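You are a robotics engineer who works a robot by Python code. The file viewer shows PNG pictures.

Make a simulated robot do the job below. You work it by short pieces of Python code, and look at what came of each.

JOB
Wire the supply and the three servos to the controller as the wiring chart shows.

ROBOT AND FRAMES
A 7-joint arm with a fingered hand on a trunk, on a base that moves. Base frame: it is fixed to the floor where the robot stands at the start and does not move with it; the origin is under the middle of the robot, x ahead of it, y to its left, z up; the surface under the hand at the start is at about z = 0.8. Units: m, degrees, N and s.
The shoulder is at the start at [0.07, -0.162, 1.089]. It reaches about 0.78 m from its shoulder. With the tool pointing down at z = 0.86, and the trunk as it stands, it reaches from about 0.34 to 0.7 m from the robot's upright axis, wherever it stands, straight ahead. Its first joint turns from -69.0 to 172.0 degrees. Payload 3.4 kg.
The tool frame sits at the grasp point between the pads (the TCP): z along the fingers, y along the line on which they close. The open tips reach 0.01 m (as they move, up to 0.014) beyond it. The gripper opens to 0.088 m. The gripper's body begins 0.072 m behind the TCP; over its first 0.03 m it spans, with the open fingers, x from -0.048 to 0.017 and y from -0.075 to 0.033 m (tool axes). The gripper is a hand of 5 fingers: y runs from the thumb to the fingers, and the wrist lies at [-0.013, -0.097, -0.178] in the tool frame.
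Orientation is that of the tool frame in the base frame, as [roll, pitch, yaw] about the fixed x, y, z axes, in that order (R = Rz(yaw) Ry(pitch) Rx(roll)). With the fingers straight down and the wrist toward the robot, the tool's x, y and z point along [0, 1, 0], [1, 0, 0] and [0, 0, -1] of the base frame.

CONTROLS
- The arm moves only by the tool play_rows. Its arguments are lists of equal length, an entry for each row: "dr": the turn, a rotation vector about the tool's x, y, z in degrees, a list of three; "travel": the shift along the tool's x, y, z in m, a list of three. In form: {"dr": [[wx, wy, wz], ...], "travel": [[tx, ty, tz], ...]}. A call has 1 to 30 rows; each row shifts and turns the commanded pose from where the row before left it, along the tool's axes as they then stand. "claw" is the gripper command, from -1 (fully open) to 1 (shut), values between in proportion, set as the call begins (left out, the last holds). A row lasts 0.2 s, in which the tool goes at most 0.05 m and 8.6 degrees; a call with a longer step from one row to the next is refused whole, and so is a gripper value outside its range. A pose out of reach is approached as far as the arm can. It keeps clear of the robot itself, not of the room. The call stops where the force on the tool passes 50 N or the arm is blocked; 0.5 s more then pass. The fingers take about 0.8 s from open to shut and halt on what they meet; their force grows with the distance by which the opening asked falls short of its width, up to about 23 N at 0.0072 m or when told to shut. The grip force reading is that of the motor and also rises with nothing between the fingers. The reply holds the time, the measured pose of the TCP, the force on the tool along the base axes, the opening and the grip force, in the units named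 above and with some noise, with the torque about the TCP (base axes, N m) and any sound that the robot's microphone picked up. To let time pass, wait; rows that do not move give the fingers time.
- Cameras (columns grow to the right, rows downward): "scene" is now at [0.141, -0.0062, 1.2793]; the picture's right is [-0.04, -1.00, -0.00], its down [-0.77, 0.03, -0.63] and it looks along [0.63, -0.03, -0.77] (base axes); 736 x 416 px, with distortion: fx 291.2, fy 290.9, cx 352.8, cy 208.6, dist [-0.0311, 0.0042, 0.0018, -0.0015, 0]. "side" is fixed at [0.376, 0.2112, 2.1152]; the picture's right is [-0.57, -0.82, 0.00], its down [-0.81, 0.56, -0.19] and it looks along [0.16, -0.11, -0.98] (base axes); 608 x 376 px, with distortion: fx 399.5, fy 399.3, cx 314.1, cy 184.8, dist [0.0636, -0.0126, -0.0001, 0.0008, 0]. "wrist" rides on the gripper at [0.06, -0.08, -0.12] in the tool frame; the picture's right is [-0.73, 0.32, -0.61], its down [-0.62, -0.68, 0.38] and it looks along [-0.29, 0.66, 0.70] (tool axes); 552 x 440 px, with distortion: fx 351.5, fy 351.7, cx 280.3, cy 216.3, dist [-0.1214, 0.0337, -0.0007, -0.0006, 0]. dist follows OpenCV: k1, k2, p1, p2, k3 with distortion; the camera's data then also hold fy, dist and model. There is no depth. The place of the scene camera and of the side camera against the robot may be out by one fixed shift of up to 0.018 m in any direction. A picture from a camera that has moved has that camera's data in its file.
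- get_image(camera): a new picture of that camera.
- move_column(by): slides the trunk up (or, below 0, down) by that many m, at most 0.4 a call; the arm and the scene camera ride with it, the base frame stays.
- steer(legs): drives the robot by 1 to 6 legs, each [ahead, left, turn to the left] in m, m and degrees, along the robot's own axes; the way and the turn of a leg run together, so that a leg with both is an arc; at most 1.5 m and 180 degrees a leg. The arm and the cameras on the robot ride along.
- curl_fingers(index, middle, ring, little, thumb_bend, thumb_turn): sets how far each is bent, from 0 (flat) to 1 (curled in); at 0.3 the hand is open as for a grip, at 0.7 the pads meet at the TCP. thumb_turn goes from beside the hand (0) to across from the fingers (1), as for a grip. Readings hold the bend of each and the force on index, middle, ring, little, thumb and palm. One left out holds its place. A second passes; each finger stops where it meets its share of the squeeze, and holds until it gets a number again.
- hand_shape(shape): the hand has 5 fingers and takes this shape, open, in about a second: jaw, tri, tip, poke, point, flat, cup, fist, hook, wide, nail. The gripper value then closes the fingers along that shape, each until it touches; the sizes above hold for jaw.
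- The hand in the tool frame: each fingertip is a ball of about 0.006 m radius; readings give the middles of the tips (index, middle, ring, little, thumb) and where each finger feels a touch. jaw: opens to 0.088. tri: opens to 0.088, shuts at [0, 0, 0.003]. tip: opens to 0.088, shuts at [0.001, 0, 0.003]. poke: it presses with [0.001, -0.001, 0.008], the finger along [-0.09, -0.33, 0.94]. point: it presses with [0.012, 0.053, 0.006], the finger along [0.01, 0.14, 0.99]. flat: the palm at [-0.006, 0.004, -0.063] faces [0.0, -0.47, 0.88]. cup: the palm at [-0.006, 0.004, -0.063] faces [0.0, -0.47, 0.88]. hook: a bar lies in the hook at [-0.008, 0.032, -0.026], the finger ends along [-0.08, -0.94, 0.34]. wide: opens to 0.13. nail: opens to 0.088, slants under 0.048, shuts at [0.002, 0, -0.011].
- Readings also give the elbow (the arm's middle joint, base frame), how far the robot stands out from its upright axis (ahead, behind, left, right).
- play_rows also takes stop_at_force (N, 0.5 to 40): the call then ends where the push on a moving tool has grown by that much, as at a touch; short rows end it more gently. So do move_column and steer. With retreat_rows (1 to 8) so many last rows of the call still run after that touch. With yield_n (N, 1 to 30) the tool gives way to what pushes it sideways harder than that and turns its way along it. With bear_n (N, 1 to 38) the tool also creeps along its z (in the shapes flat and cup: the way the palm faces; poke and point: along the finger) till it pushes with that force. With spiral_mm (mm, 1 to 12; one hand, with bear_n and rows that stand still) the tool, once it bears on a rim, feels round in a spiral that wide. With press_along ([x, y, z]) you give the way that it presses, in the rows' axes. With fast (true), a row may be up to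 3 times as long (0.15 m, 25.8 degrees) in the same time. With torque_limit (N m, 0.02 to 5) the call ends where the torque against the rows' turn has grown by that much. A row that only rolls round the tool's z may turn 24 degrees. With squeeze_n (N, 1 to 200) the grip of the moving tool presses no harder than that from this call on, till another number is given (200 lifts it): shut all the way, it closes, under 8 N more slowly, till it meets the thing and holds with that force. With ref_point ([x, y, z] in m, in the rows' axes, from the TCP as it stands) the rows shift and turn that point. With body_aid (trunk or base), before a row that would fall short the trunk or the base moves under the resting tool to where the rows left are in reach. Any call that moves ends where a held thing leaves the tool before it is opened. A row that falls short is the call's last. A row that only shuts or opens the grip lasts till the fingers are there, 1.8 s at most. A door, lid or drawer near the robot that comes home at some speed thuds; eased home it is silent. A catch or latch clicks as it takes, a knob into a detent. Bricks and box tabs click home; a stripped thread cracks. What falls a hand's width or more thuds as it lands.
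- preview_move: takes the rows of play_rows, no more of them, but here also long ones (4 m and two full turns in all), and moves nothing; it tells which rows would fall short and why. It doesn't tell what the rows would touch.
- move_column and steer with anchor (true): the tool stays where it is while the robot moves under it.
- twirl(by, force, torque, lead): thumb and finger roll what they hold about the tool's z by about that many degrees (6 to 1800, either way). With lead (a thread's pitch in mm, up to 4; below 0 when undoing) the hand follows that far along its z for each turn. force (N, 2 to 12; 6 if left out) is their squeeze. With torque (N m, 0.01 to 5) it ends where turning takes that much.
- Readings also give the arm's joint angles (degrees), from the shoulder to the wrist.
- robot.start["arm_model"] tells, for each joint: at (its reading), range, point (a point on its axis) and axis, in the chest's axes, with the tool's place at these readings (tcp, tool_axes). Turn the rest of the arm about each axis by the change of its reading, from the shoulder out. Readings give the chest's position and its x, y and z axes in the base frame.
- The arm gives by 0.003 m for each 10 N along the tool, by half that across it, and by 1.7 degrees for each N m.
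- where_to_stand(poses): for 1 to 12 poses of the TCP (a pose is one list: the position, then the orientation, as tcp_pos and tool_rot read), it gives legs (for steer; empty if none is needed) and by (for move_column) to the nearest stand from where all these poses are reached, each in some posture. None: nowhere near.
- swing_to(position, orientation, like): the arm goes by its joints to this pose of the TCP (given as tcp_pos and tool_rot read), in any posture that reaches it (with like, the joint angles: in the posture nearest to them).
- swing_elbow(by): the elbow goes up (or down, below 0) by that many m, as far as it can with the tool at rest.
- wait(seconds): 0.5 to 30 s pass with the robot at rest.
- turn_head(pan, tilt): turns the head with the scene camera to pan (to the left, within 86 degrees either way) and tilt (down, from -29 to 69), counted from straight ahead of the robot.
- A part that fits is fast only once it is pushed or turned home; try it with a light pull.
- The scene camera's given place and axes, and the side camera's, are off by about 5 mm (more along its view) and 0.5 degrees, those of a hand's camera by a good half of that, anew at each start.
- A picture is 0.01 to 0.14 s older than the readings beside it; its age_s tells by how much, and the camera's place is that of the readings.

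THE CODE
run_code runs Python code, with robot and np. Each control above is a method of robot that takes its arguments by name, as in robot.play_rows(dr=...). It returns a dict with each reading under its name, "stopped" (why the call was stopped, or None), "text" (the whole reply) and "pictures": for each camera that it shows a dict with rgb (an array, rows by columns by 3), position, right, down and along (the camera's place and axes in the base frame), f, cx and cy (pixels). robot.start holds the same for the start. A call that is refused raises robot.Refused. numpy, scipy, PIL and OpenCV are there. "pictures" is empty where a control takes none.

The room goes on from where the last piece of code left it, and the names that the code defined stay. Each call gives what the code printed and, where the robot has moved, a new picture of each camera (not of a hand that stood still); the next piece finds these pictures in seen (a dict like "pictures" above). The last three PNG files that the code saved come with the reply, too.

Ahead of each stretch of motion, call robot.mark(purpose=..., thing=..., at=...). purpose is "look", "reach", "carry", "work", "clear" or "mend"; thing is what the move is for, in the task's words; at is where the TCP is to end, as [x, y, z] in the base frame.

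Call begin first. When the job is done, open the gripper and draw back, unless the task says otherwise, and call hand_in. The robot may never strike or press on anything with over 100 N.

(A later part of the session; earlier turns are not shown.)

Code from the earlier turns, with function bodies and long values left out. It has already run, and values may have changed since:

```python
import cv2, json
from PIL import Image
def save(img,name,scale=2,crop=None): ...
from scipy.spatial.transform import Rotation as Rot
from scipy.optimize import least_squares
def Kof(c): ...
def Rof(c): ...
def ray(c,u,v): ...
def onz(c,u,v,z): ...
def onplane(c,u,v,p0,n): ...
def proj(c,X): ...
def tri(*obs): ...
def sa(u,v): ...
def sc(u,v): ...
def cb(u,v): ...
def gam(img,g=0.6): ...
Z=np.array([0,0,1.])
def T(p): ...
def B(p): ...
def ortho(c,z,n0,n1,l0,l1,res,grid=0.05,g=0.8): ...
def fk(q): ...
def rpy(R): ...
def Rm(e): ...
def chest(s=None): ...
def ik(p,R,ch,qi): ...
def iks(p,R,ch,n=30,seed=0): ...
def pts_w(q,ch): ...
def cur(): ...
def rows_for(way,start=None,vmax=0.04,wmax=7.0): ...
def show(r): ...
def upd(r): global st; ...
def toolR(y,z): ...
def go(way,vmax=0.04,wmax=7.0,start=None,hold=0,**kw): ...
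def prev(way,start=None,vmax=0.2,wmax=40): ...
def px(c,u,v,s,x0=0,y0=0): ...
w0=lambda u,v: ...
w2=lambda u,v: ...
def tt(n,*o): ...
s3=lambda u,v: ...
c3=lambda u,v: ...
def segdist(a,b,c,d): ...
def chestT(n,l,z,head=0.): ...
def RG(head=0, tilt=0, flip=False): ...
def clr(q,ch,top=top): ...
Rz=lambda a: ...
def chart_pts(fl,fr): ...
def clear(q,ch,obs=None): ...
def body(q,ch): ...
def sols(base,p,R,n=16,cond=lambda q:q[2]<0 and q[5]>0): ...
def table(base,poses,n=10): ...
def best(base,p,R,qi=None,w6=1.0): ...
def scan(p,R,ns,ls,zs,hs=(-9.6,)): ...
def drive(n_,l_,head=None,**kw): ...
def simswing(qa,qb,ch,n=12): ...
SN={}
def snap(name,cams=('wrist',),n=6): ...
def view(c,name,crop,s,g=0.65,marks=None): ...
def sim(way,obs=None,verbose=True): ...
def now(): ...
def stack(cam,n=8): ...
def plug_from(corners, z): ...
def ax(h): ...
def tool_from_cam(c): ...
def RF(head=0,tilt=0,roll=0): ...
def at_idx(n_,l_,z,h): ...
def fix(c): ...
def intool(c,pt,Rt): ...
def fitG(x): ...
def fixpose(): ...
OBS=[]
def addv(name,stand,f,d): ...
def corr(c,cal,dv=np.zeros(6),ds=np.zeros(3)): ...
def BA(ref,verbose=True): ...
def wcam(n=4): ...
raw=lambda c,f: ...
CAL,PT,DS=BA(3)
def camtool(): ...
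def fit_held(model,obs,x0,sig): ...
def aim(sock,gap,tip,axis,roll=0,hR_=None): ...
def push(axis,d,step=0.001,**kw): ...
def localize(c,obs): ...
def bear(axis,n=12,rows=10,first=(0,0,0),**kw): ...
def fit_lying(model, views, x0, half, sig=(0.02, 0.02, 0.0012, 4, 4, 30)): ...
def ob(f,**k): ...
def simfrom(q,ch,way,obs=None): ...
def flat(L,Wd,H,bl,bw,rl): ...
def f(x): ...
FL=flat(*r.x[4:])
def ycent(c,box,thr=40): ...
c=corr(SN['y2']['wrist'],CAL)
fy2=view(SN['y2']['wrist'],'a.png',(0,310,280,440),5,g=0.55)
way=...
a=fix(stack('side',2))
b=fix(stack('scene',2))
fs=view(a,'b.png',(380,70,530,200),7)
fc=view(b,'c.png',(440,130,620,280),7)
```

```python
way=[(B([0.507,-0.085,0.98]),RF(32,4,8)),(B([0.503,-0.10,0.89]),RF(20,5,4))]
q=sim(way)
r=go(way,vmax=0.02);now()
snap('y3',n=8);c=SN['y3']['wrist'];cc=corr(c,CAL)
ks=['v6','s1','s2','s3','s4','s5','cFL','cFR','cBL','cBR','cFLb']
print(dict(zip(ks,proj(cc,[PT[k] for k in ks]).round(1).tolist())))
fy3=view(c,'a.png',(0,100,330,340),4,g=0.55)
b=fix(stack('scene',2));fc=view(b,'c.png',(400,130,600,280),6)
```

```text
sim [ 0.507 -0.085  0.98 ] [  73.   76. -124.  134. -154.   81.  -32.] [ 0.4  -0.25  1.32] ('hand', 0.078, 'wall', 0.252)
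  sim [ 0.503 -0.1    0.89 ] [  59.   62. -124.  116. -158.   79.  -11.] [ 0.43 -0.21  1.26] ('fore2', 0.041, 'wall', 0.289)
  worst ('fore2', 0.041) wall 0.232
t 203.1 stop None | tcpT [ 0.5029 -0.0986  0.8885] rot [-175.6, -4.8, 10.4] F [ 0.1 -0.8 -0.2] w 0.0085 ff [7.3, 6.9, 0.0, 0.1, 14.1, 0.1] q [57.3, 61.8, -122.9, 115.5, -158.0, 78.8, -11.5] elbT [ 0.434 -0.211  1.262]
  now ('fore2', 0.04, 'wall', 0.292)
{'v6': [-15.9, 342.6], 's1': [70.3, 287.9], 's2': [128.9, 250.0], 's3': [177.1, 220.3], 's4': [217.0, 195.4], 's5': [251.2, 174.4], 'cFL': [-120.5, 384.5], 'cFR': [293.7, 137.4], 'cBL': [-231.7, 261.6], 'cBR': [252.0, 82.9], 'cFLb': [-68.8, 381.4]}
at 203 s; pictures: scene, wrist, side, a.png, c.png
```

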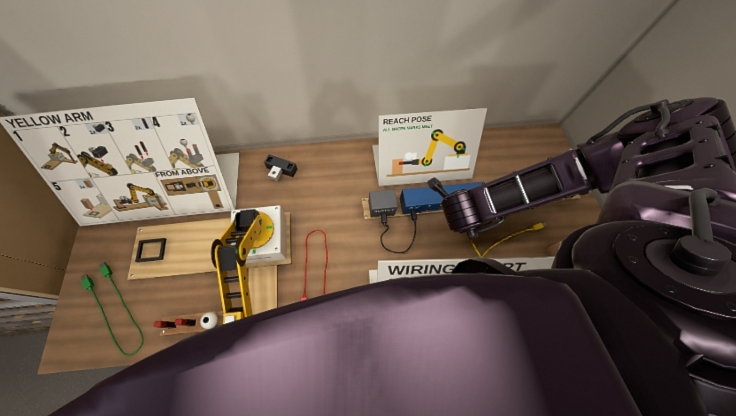

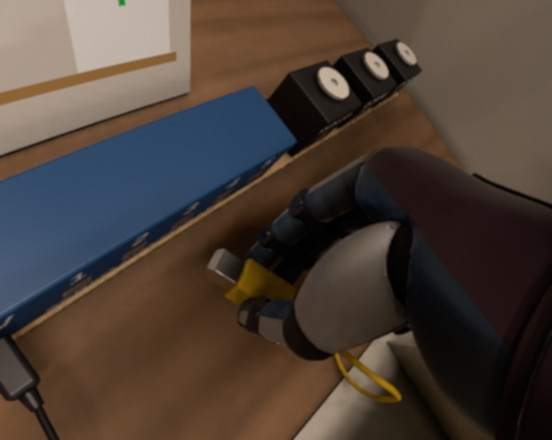

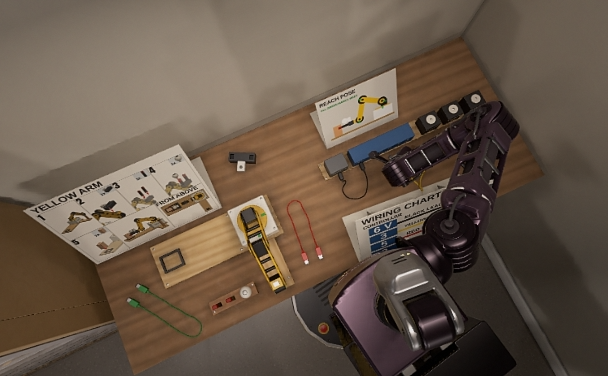

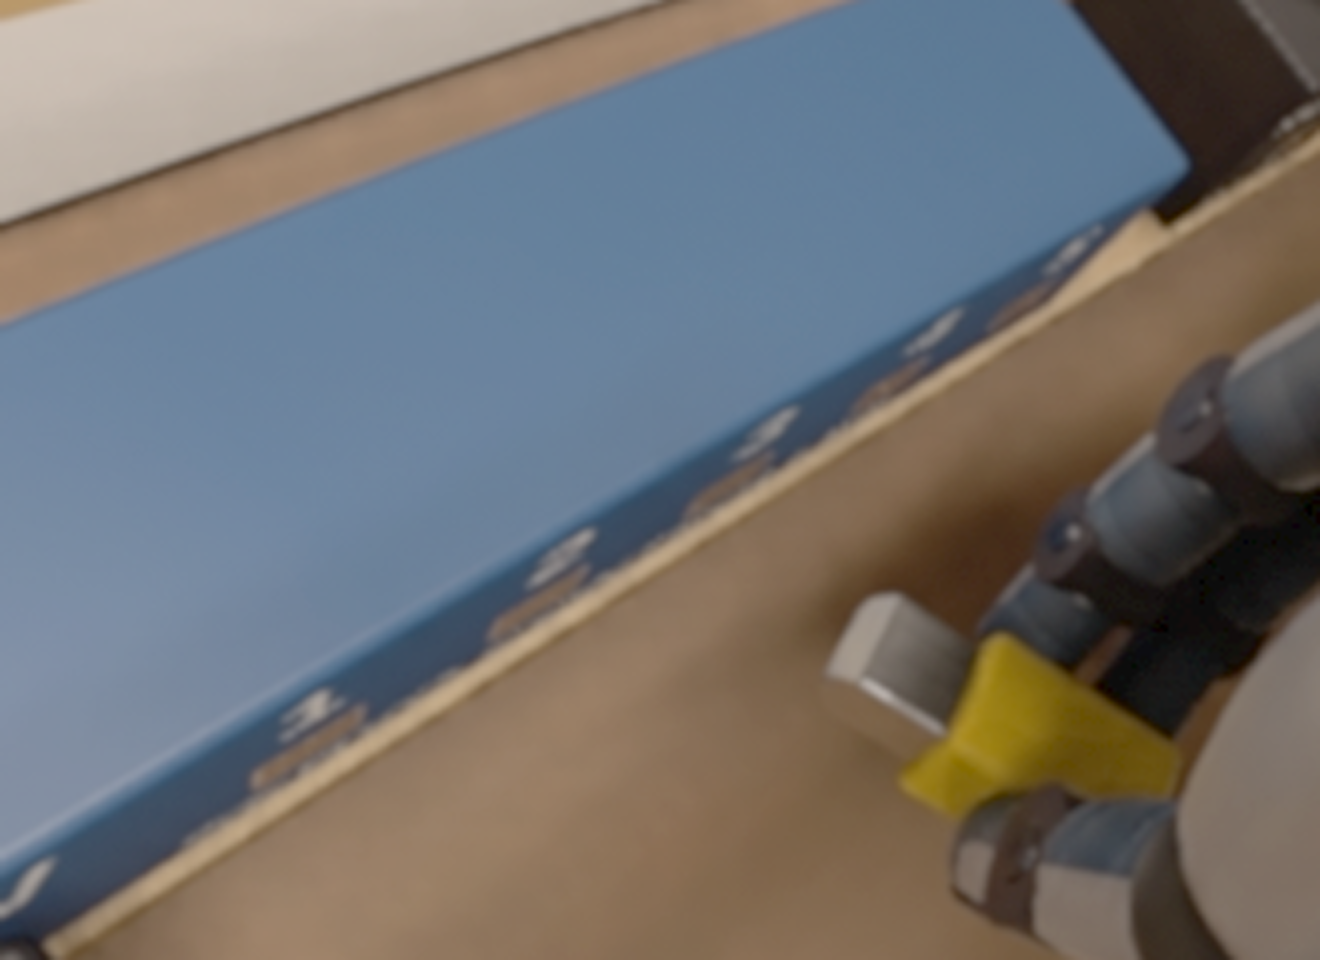

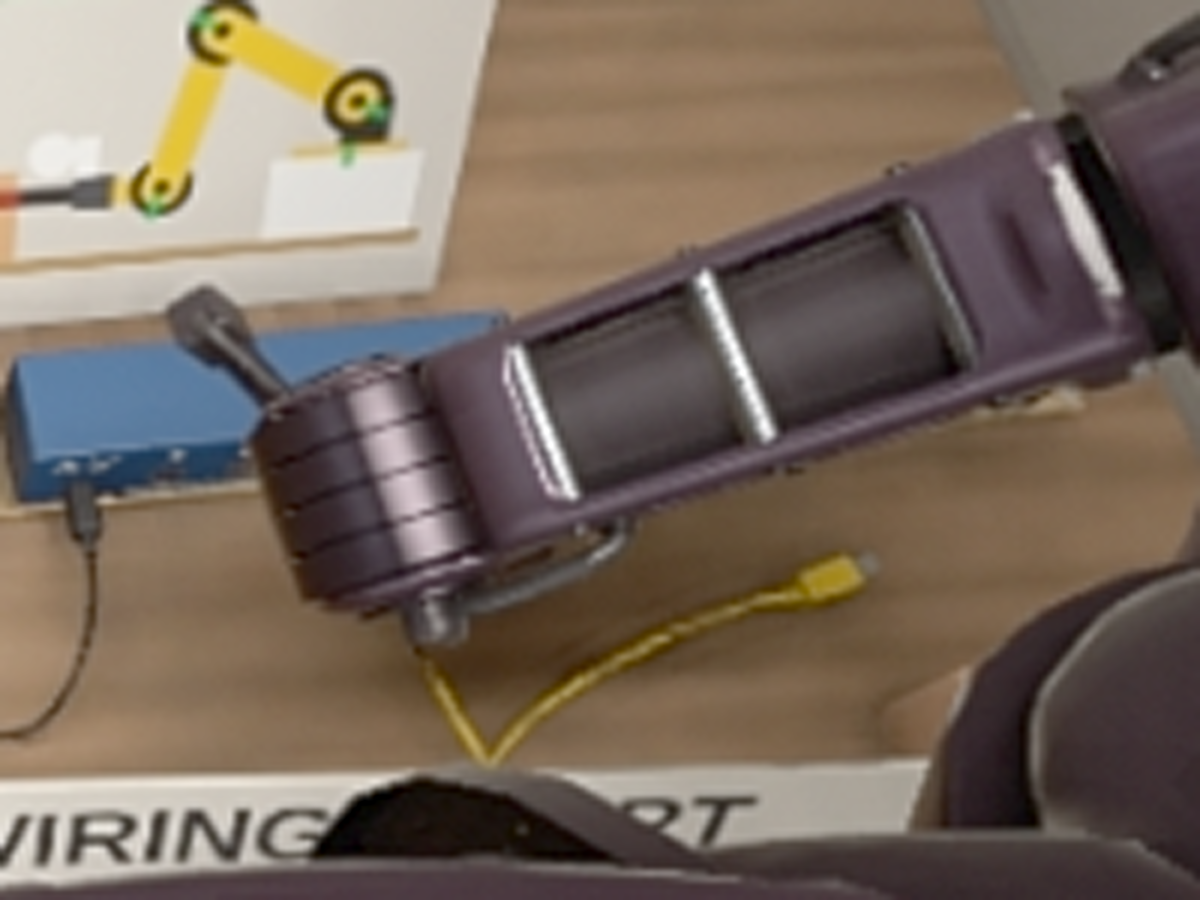

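```python
fy3b=view(c,'a.png',(230,25,440,175),6,g=0.5)
fy3c=view(c,'b.png',(50,150,290,320),5,g=0.5)
fy3d=view(c,'c.png',(190,230,310,330),10,g=0.6)
```

```text
at 203 s; pictures: a.png, b.png, c.png
```

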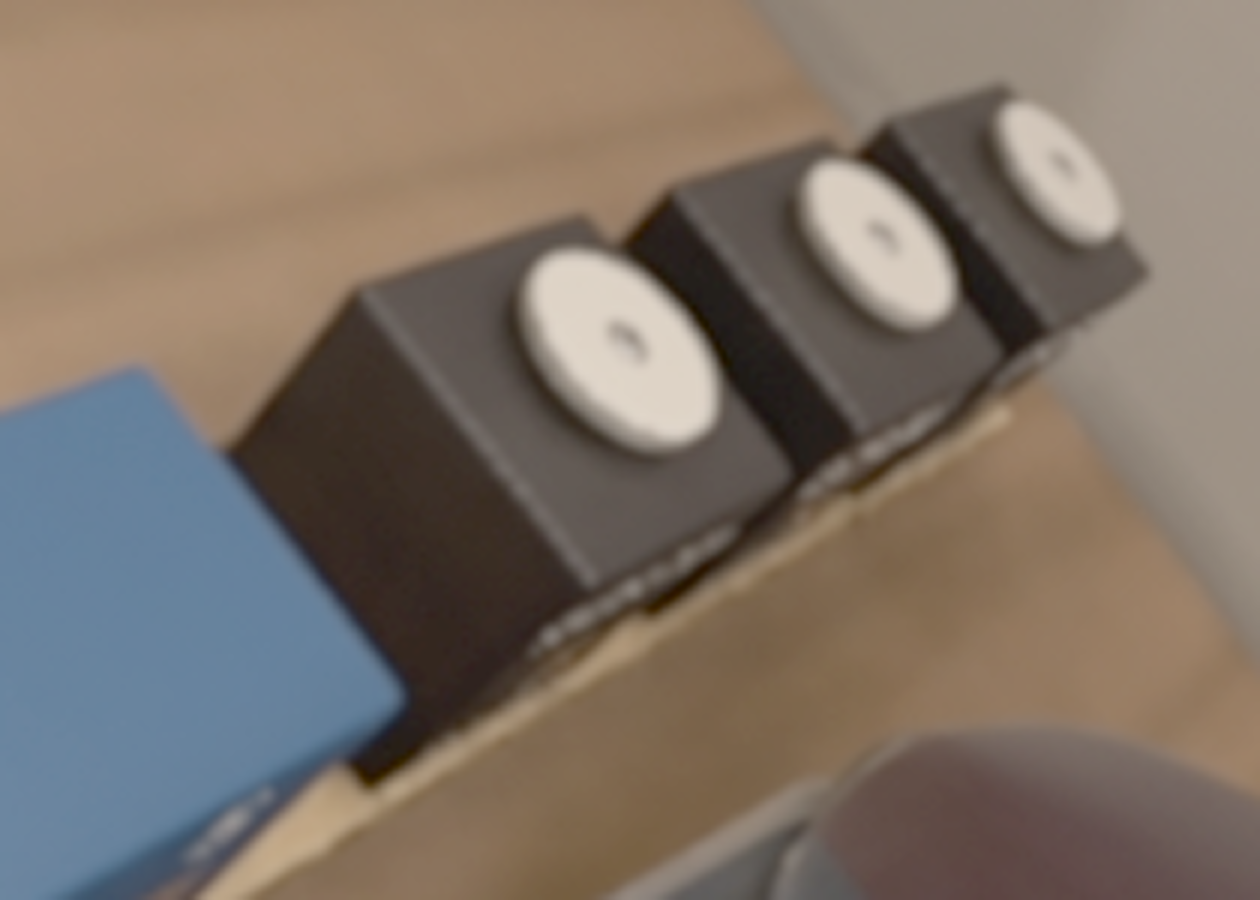

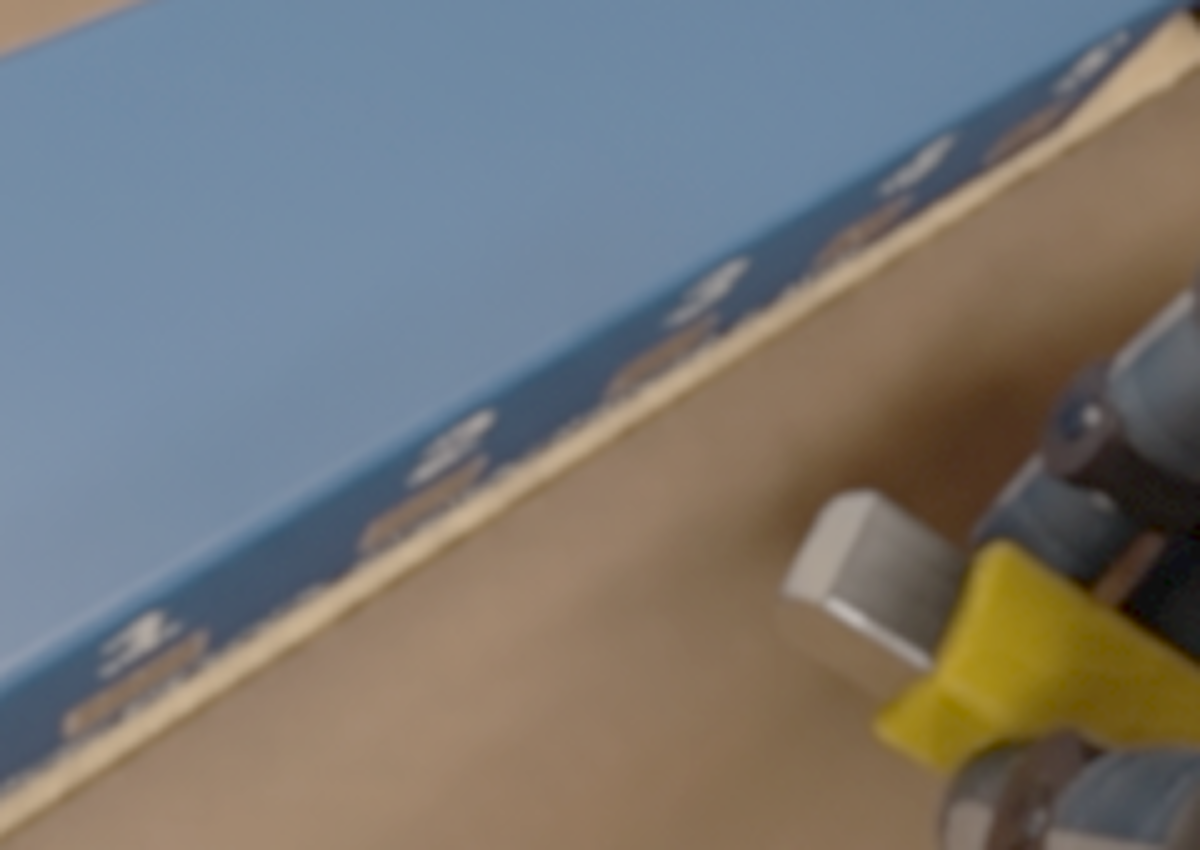

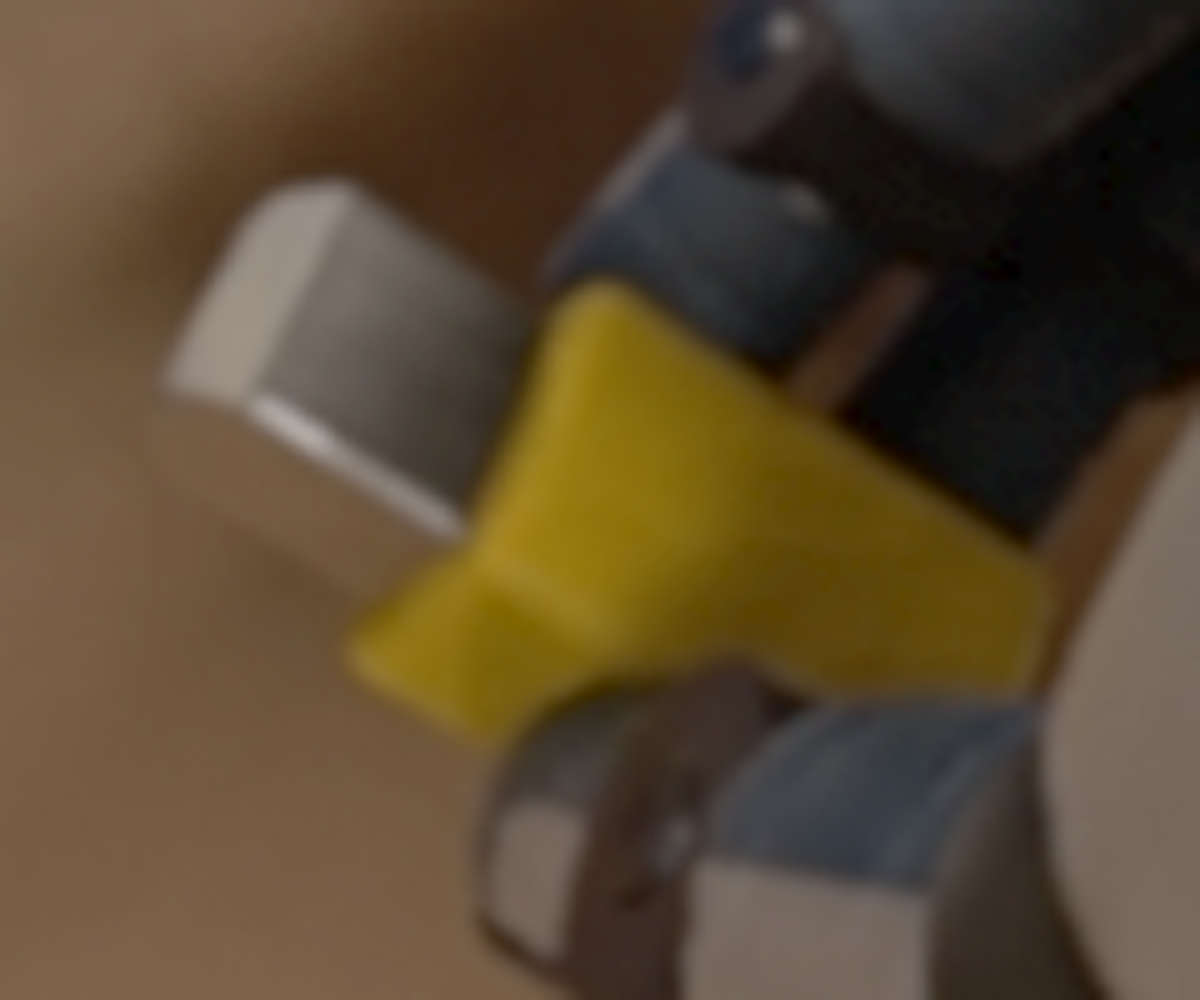

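```python
addv('y2',4,fy2,dict(aBL=(276,121),aBR=(542,114),aFL=(257,337),aFR=(538,322),aFLb=(270,396),h1=(404,210),bBL=(660,108),bBR=(891,99),bFL=(656,315),bFR=(904,299),bFLb=(641,365),h2=(787,190),dBL=(995,95),dBR=(1194,86),dFL=(1012,285),dFR=(1222,268),dFLb=(965,333),h3=(1118,168),cBR=(73,127),cFR=(34,365),cFRb=(65,410)))
addv('y3',4,fy3b,dict(aBL=(362,288),aBR=(584,212),aFL=(594,590),aFR=(797,474),aFLb=(370,790),h1=(630,342),bBL=(673,188),bBR=(826,136),bFL=(862,440),bFR=(1005,355),bFLb=(648,618),h2=(884,234),dBL=(891,123),dBR=(1004,83),dFL=(1046,333),dFR=(1150,270),dFLb=(852,495),h3=(1064,163),cBR=(143,364),cFR=(410,700)))
CAL0,PT0=CAL.copy(),dict(PT)
CAL,PT,DS=BA(4)
for k in PT:
    if k[0]!='g': print(k,T(PT[k]).round(4),(T(PT[k])-T(PT0[k])).round(4) if k in PT0 else '')
```

```text
W dv [-0.1 -0.   0.3] [-0.02  0.01  0.04] rms 0.43 []
W2 dv [0.  0.1 0.1] [ 0.02 -0.02 -0.02] rms 0.65 []
W3 dv [ 0.  -0.  -0.1] [ 0.01  0.   -0.02] rms 0.46 []
c2 dv [ 0.1 -0.1 -0.1] [-0.01 -0.02  0.01] rms 0.79 [('cBR', [-2.2, -0.5])]
c3 dv [-0.8  0.4  0.2] [-0.03  0.04 -0.04] rms 0.33 []
h dv [0.4 0.2 0.2] [ 0.04 -0.08 -0.  ] rms 0.58 []
v1 dv [-0.9  0.2  0.2] [0.03 0.05 0.06] rms 0.64 []
v2 dv [-0.1 -0.5  0. ] [-0.03 -0.02 -0.4 ] rms 0.58 []
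up dv [0. 0. 0.] [ 0. -0. -0.] rms 0.19 []
rel dv [ 0.1 -0.5 -0.1] [-0.03  0.   -0.01] rms 0.49 []
sup_a dv [ 0.3  0.8 -0.6] [0.06 0.01 0.08] rms 0.72 []
v6_a dv [ 0.5 -0.3 -0.1] [-0.01 -0.04  0.05] rms 0.42 []
y2 dv [ 0.1 -0.1  0. ] [-0.03 -0.02  0.  ] rms 0.29 []
y3 dv [ 0.   0.  -0.3] [ 0.05 -0.    0.  ] rms 0.28 []
cal mm [ 1.44 -1.92  1.7 ] tool [-0.34  2.89 -0.43] deg [0.03 0.16 0.04]
{0: array([-1.23,  1.26, -0.  ]), 1: array([0.2 , 0.46, 0.  ]), 2: array([-0.48,  0.59,  0.05]), 3: array([-1.49,  0.49, -0.15])}
aBL [ 0.6053 -0.2406  0.8653] 
aBR [ 0.6064 -0.2966  0.8648] 
aFL [ 0.5578 -0.2419  0.8644] 
aFLb [ 0.558  -0.2414  0.8137] 
aFR [ 0.5579 -0.2974  0.8658] 
bBL [ 0.6066 -0.3233  0.8645] 
bBR [ 0.6076 -0.3788  0.8645] 
bFL [ 0.5582 -0.3225  0.8641] 
bFLb [ 0.5593 -0.3239  0.8128] 
bFR [ 0.5583 -0.3785  0.8659] 
cBL [0.6013 0.0182 0.8645] [-0.0023 -0.0008  0.0003]
cBR [ 0.6051 -0.2006  0.8637] [-0.0032  0.0016  0.0012]
cFL [0.554  0.0177 0.8637] [-0.0023 -0.0007  0.0004]
cFLb [0.5538 0.0176 0.8161] [-0.0025 -0.0007  0.0008]
cFR [ 0.5566 -0.2017  0.8634] [-0.0041  0.0008  0.001 ]
dBL [ 0.6072 -0.4057  0.8641] 
dBR [ 0.6079 -0.4604  0.865 ] 
dFL [ 0.5596 -0.4058  0.863 ] 
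dFLb [ 0.5603 -0.4061  0.8128] 
dFR [ 0.5597 -0.4604  0.8651] 
h1 [ 0.5821 -0.2685  0.8735] [-0.0037 -0.0005  0.0009]
h2 [ 0.5832 -0.3514  0.8736] [-0.0042  0.0013  0.0013]
h3 [ 0.5843 -0.4329  0.8739] [-0.0047  0.0015  0.0015]
rBL [0.6473 0.069  0.8063] [-0.0022 -0.0011  0.0005]
rBR [ 0.6482 -0.2002  0.8042] [-0.0036 -0.0006  0.0009]
s1 [ 0.5534 -0.0446  0.8358] [-0.0025 -0.0006  0.0005]
s2 [ 0.5542 -0.0779  0.8355] [-0.0027 -0.0006  0.0005]
s3 [ 0.5543 -0.1105  0.8352] [-0.0028 -0.0005  0.0005]
s4 [ 0.5549 -0.1433  0.8347] [-0.003  -0.0005  0.0006]
s5 [ 0.5553 -0.1763  0.8348] [-0.0031 -0.0004  0.0005]
sBL [0.6004 0.1039 0.8676] [-0.002  -0.0009  0.0002]
sBR [0.6013 0.0401 0.8684] [-0.0023 -0.0008  0.0004]
sFL [0.5527 0.1033 0.868 ] [-0.0019 -0.0008  0.0003]
sFR [0.5537 0.0394 0.8682] [-0.0022 -0.0005  0.0003]
sFRb [0.5534 0.0397 0.8161] [-0.0022 -0.0007  0.0005]
scrB [0.6039 0.1157 0.8129] [-0.002  -0.001   0.0003]
scrF [0.5566 0.1153 0.8145] [-0.0019 -0.0008  0.0003]
v6 [ 0.5531 -0.0055  0.835 ] [-0.0024 -0.0006  0.0004]
vs [0.5518 0.0716 0.8374] [-0.002  -0.0007  0.0004]
at 203 s; pictures: none, as the robot has not moved
```

```python
HF=0.8
def facen(l): return 0.5540-(l-0.0177)*0.0124
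def face(c,l0,l1,z0,z1,res,dn=0,g=0.55,grid=0.01):
    zs=np.arange(z1,z0,-res);ls=np.arange(l1,l0,-res);LL,ZZ=np.meshgrid(ls,zs)
    X=B(np.stack([facen(LL)+dn,LL,ZZ],-1).reshape(-1,3));p=proj(c,X).reshape(len(zs),len(ls),2).astype(np.float32)
    im=cv2.remap(gam(c['rgb'],g),p[...,0],p[...,1],cv2.INTER_CUBIC);ov=im.copy()
    for v in np.arange(np.ceil(z0/grid)*grid,z1,grid):
        y=int(round((z1-v)/res));cv2.line(ov,(0,y),(im.shape[1],y),(0,255,255),1);cv2.putText(im,'%.3g'%round(v,4),(2,y-2),0,0.35,(255,255,0),1)
    for v in np.arange(np.ceil(l0/grid)*grid,l1,grid):
        x=int(round((l1-v)/res));cv2.line(ov,(x,0),(x,im.shape[0]),(0,255,255),1);cv2.putText(im,'%.3g'%round(v,4),(x+2,10),0,0.35,(255,255,0),1)
    return cv2.addWeighted(im,0.8,ov,0.2,0)
def adj(name):
    V=[v for v in OBS if v[0]==name][0];c=corr(V[2],CAL,np.zeros(6),DS.get(V[1],np.zeros(3)));o={k:v for k,v in V[3].items() if k in PT}
    def f(x):
        d=corr(c,np.zeros(6),x);return np.r_[(proj(d,[PT[k] for k in o])-np.array(list(o.values()))).ravel()/0.7,x[:3]/0.0006,x[3:]/0.002]
    return corr(c,np.zeros(6),least_squares(f,np.zeros(6),x_scale=0.001).x)
ims=[face(adj(k),-0.2,-0.02,0.81,0.868,0.00015) for k in ['y3','W','c3','h']]
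Image.fromarray(np.vstack(ims[:2])).save('a.png');Image.fromarray(np.vstack(ims[2:])).save('b.png')
hp,hR=fit_held(FL,ob(fy3d,FRT=(595,268),RRT=(1062,575),FLT=(478,565),FLB=(342,655))[1],[0,-0.001,0.0035,0,-5,0],np.array([.003,.003,.002,5,5,5]))
ct=camtool();view(c,'c.png',(190,230,310,330),10,g=0.6,marks=proj(ct,np.array(list(FL.values()))@hR.T+hp))
```

```text
held [ 0.0005 -0.0013  0.0024  2.9268 -4.603  -2.432 ] res [ 0.2  0.4 -0.3 -0.1 -0.5  0.   0.6 -0.4  0.2 -0.1 -0.5  0.6  0.1 -0.5]
  tip [ 0.0261 -0.0024  0.0045] axis [ 0.9959 -0.0423  0.0803]
at 203 s; pictures: a.png, b.png, c.png
```

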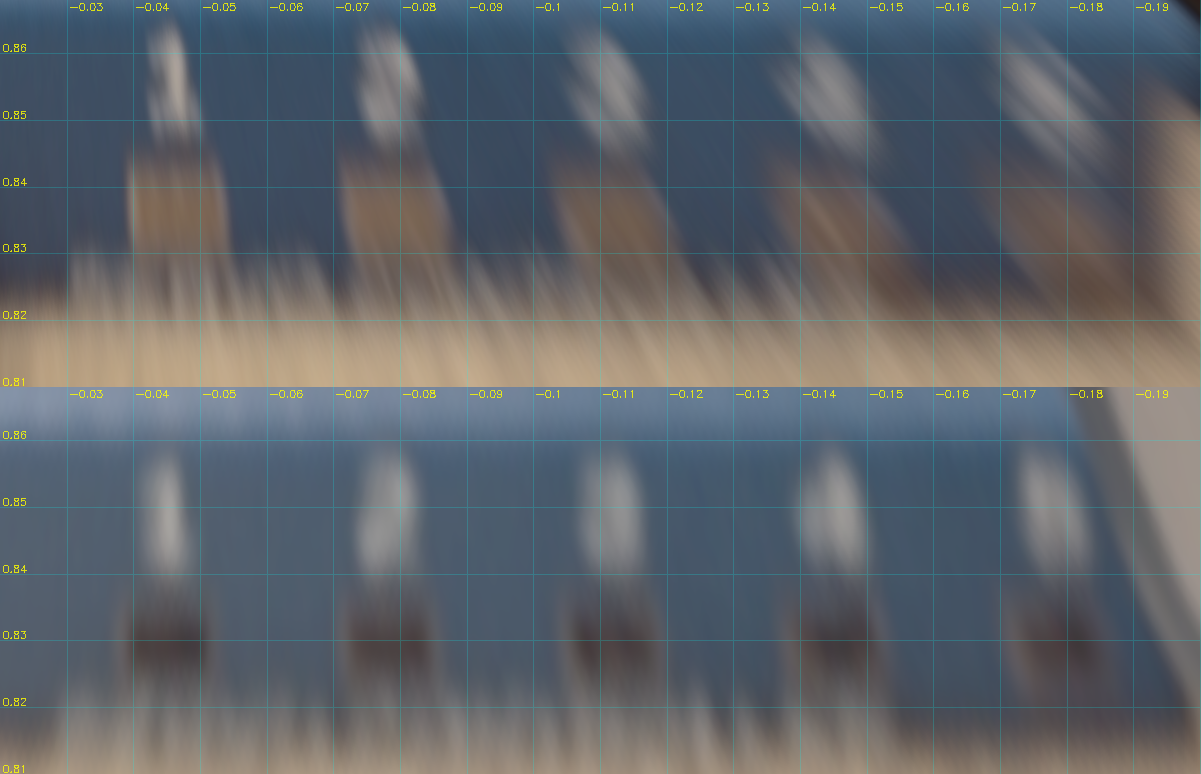

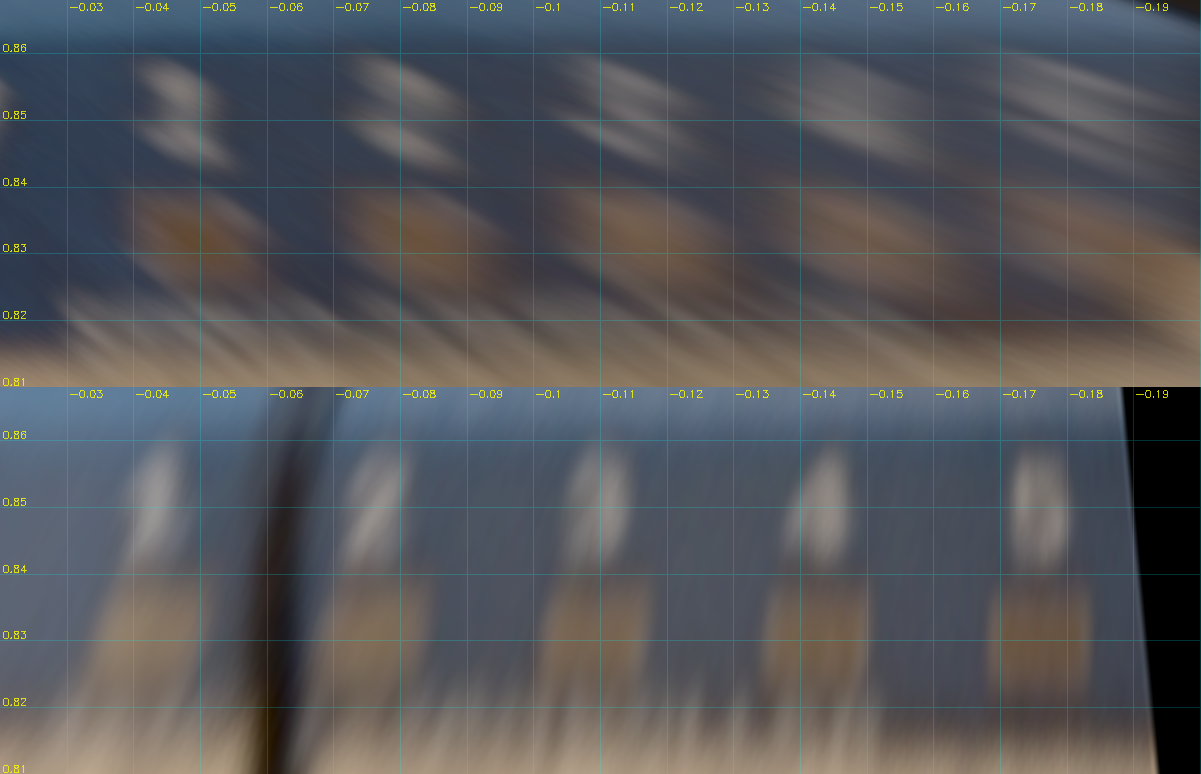

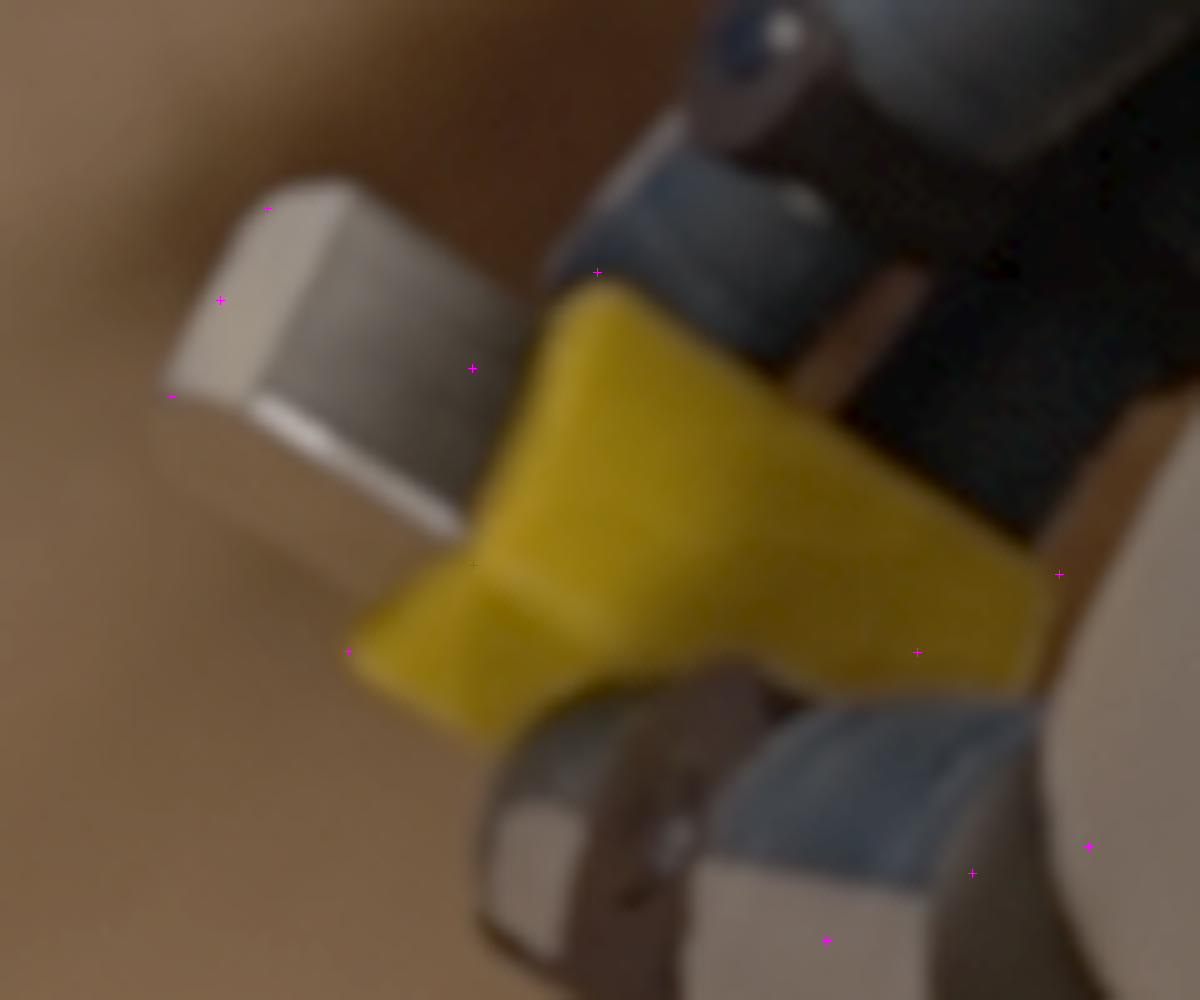

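```python
S3=B([facen(-0.111),-0.111,0.8348])
hR2=Rot.from_euler('xyz',[1.5,-4.8,-2.8],degrees=True).as_matrix();tip=np.array([0.026,-0.0023,0.0048])
p,R=aim(S3,0.014,tip,hR2[:,0],hR_=hR2);print(T(p))
way=[(p-0.008*B(ax(HF))+Z*0.012,R,0.015),(p,R,0.008)]
q=sim(way);r=go(way);now()
snap('y4',n=8);c=SN['y4']['wrist'];cc=corr(c,CAL)
fy4=view(c,'a.png',(100,20,460,340),3.5,g=0.55,marks=proj(cc,[PT[k] for k in ['cFR','cBR','aBL','aFL','aFR','h1','h2','h3','bBL','dBL','dFR']]))
fy4b=view(c,'b.png',(160,200,310,330),8,g=0.55,marks=proj(cc,[S3]))
```

```text
[ 0.5152 -0.1125  0.8374]
  sim [ 0.507 -0.113  0.849] [  53.   52. -120.  100. -142.   81.    2.] [ 0.45 -0.17  1.23] ('fore2', 0.075, 'wall', 0.329)
  sim [ 0.515 -0.113  0.837] [  52.   50. -120.   95. -142.   79.    1.] [ 0.45 -0.16  1.22] ('fore2', 0.081, 'wall', 0.337)
  worst ('fore2', 0.056) wall 0.308
t 204.7 stop None | tcpT [ 0.5148 -0.1128  0.8398] rot [178.8, -5.1, -11.8] F [0.7 0.  1. ] w 0.0085 ff [7.4, 6.9, 0.0, 0.1, 14.2, 0.0] q [56.0, 48.5, -125.2, 95.8, -139.9, 77.4, 4.3] elbT [ 0.466 -0.157  1.228]
  now ('fore2', 0.082, 'wall', 0.343)
at 205 s; pictures: scene, wrist, side, a.png, b.png
```

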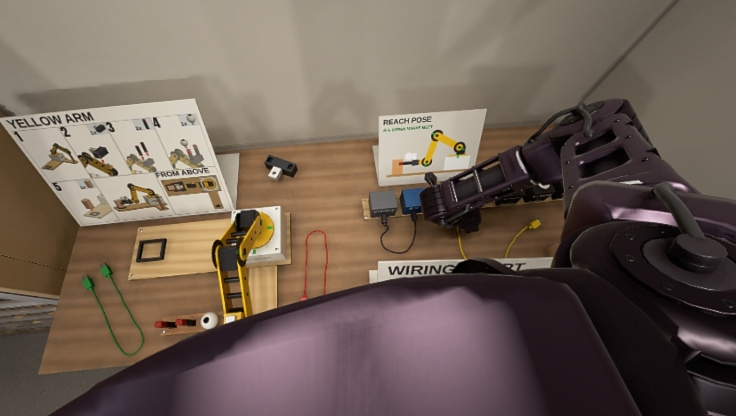

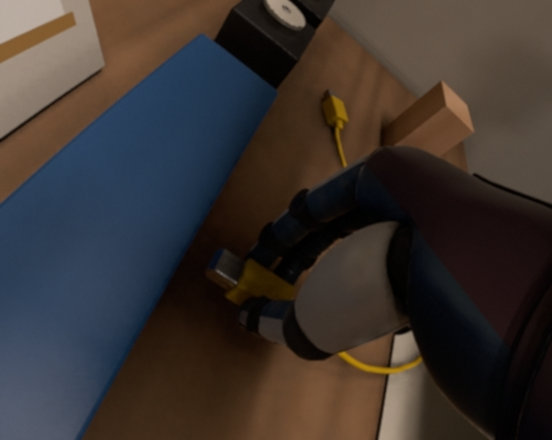

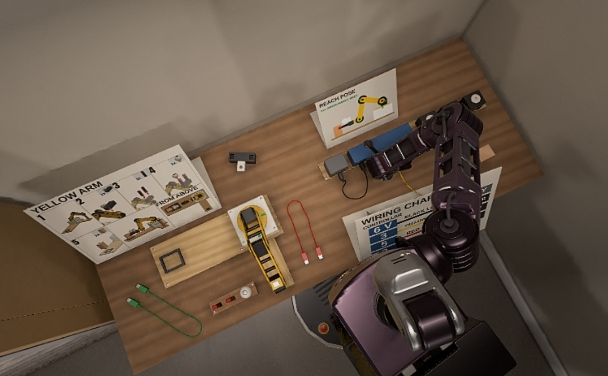

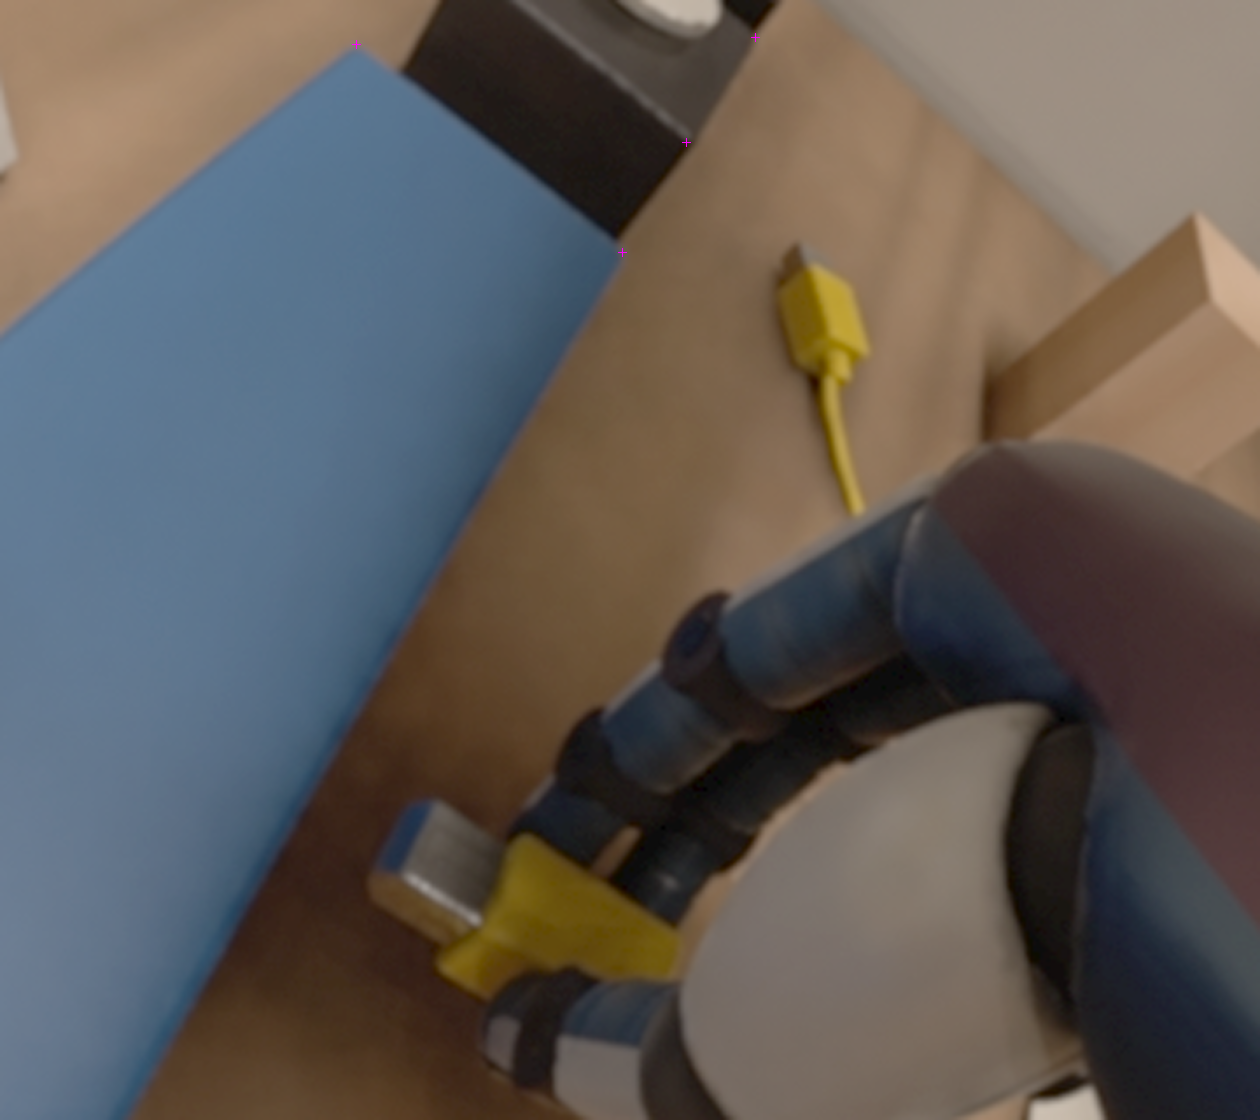

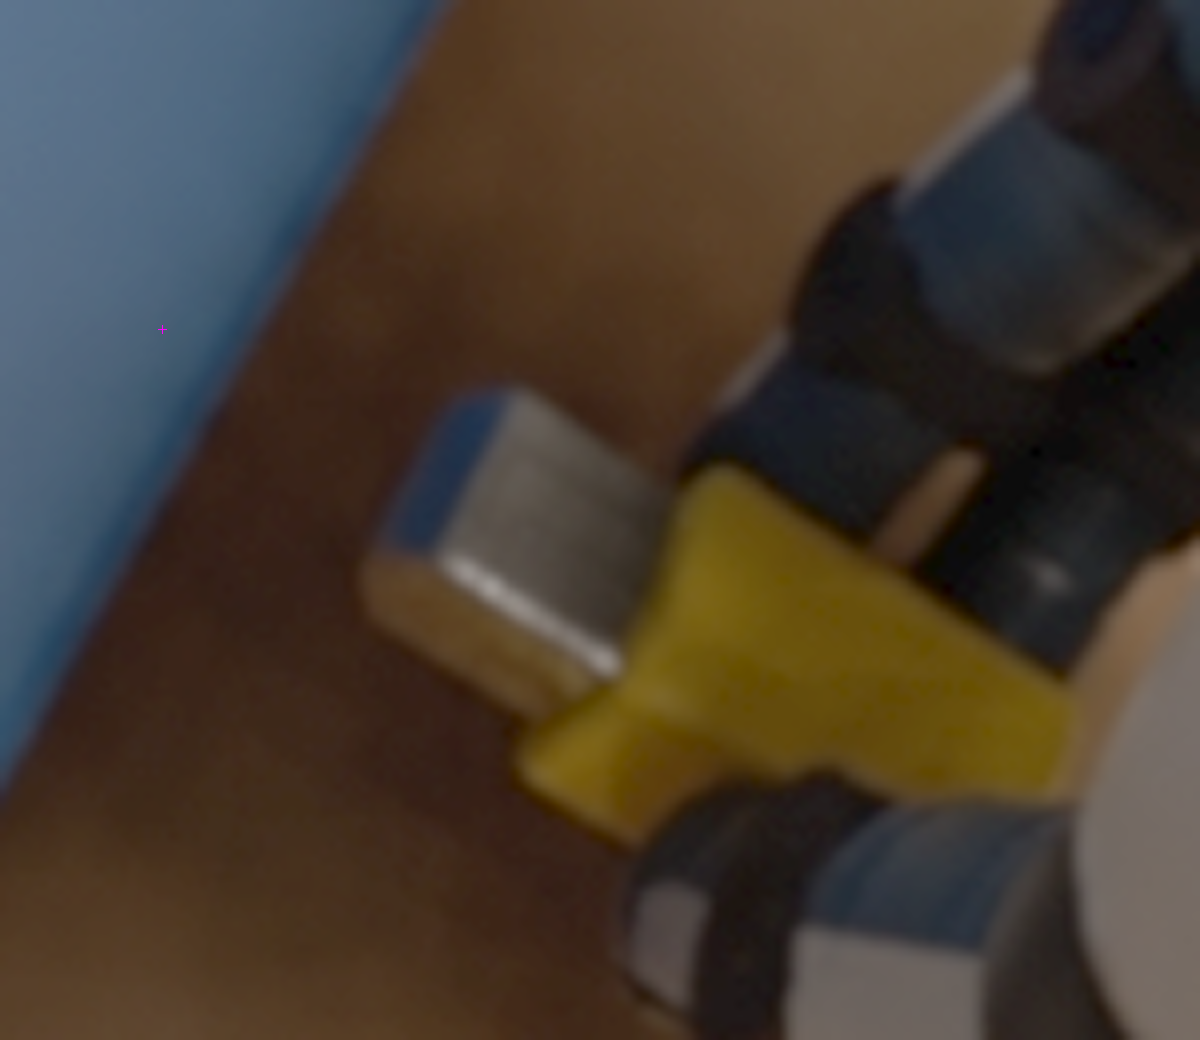

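```python
o={k:fy4(*v)[1:] for k,v in dict(cBR=(357,42),cFR=(626,250),aFL=(690,142),aFR=(756,38)).items()}
pl,Rl=localize(cc,o);print('tip now',T(pl+Rl@tip),'axis',T(Rl@hR2[:,0]))
p1,R1=aim(S3,0.007,tip,hR2[:,0],hR_=hR2);print(T(p1-pl))
robot.mark(purpose='work',thing='yellow lead into socket 3',at=aim(S3,-0.0125,tip,hR2[:,0],hR_=hR2)[0].tolist())
r=go([(p1,R1)],start=(pl,Rl),vmax=0.004)
AX=hR2[:,0]
r=push(AX,0.019,stop_at_force=6)
p,R=fixpose();print('tip',T(p+R@tip),T(r['wrist_force']),r['wrist_torque'])
c=wcam(4);f_=view(c,'b.png',(160,200,310,330),8,g=0.55)
```

```text
loc [ 0.1 -0.1 -0.6] [-0.03 -0.    0.03] rms 0.5
tip now [ 0.5408 -0.11    0.8369] axis [0.9999 0.01   0.0033]
[ 0.0078 -0.0012 -0.0021]
t 205.9 stop None | tcpT [ 0.5224 -0.1135  0.8387] rot [178.7, -5.0, -11.7] F [-0.1 -0.2 -0.4] w 0.0086 ff [7.2, 6.4, 0.1, 0.0, 13.6, 0.0] q [56.2, 48.2, -124.9, 94.3, -139.3, 76.7, 3.0] elbT [ 0.464 -0.155  1.23 ]
t 209.9 stop None | tcpT [ 0.5383 -0.1146  0.8381] rot [178.7, -4.9, -11.7] F [-4.9  0.5  0.6] w 0.0091 ff [7.0, 6.5, 0.0, 0.0, 14.3, 0.0] q [57.0, 47.4, -124.1, 91.2, -137.5, 75.4, -0.1] elbT [ 0.471 -0.15   1.23 ]
[[0.0068, 0.0065, 0.0032], [-0.009, 0.0064, 0.0033], None, None, [-0.0015, -0.0096, 0.0033]] None None
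tip [ 0.5647 -0.1128  0.8359] [-4.95    0.4775  0.6   ] [-0.01, 0.02, -0.01]
at 210 s; pictures: scene, wrist, side, b.png
```

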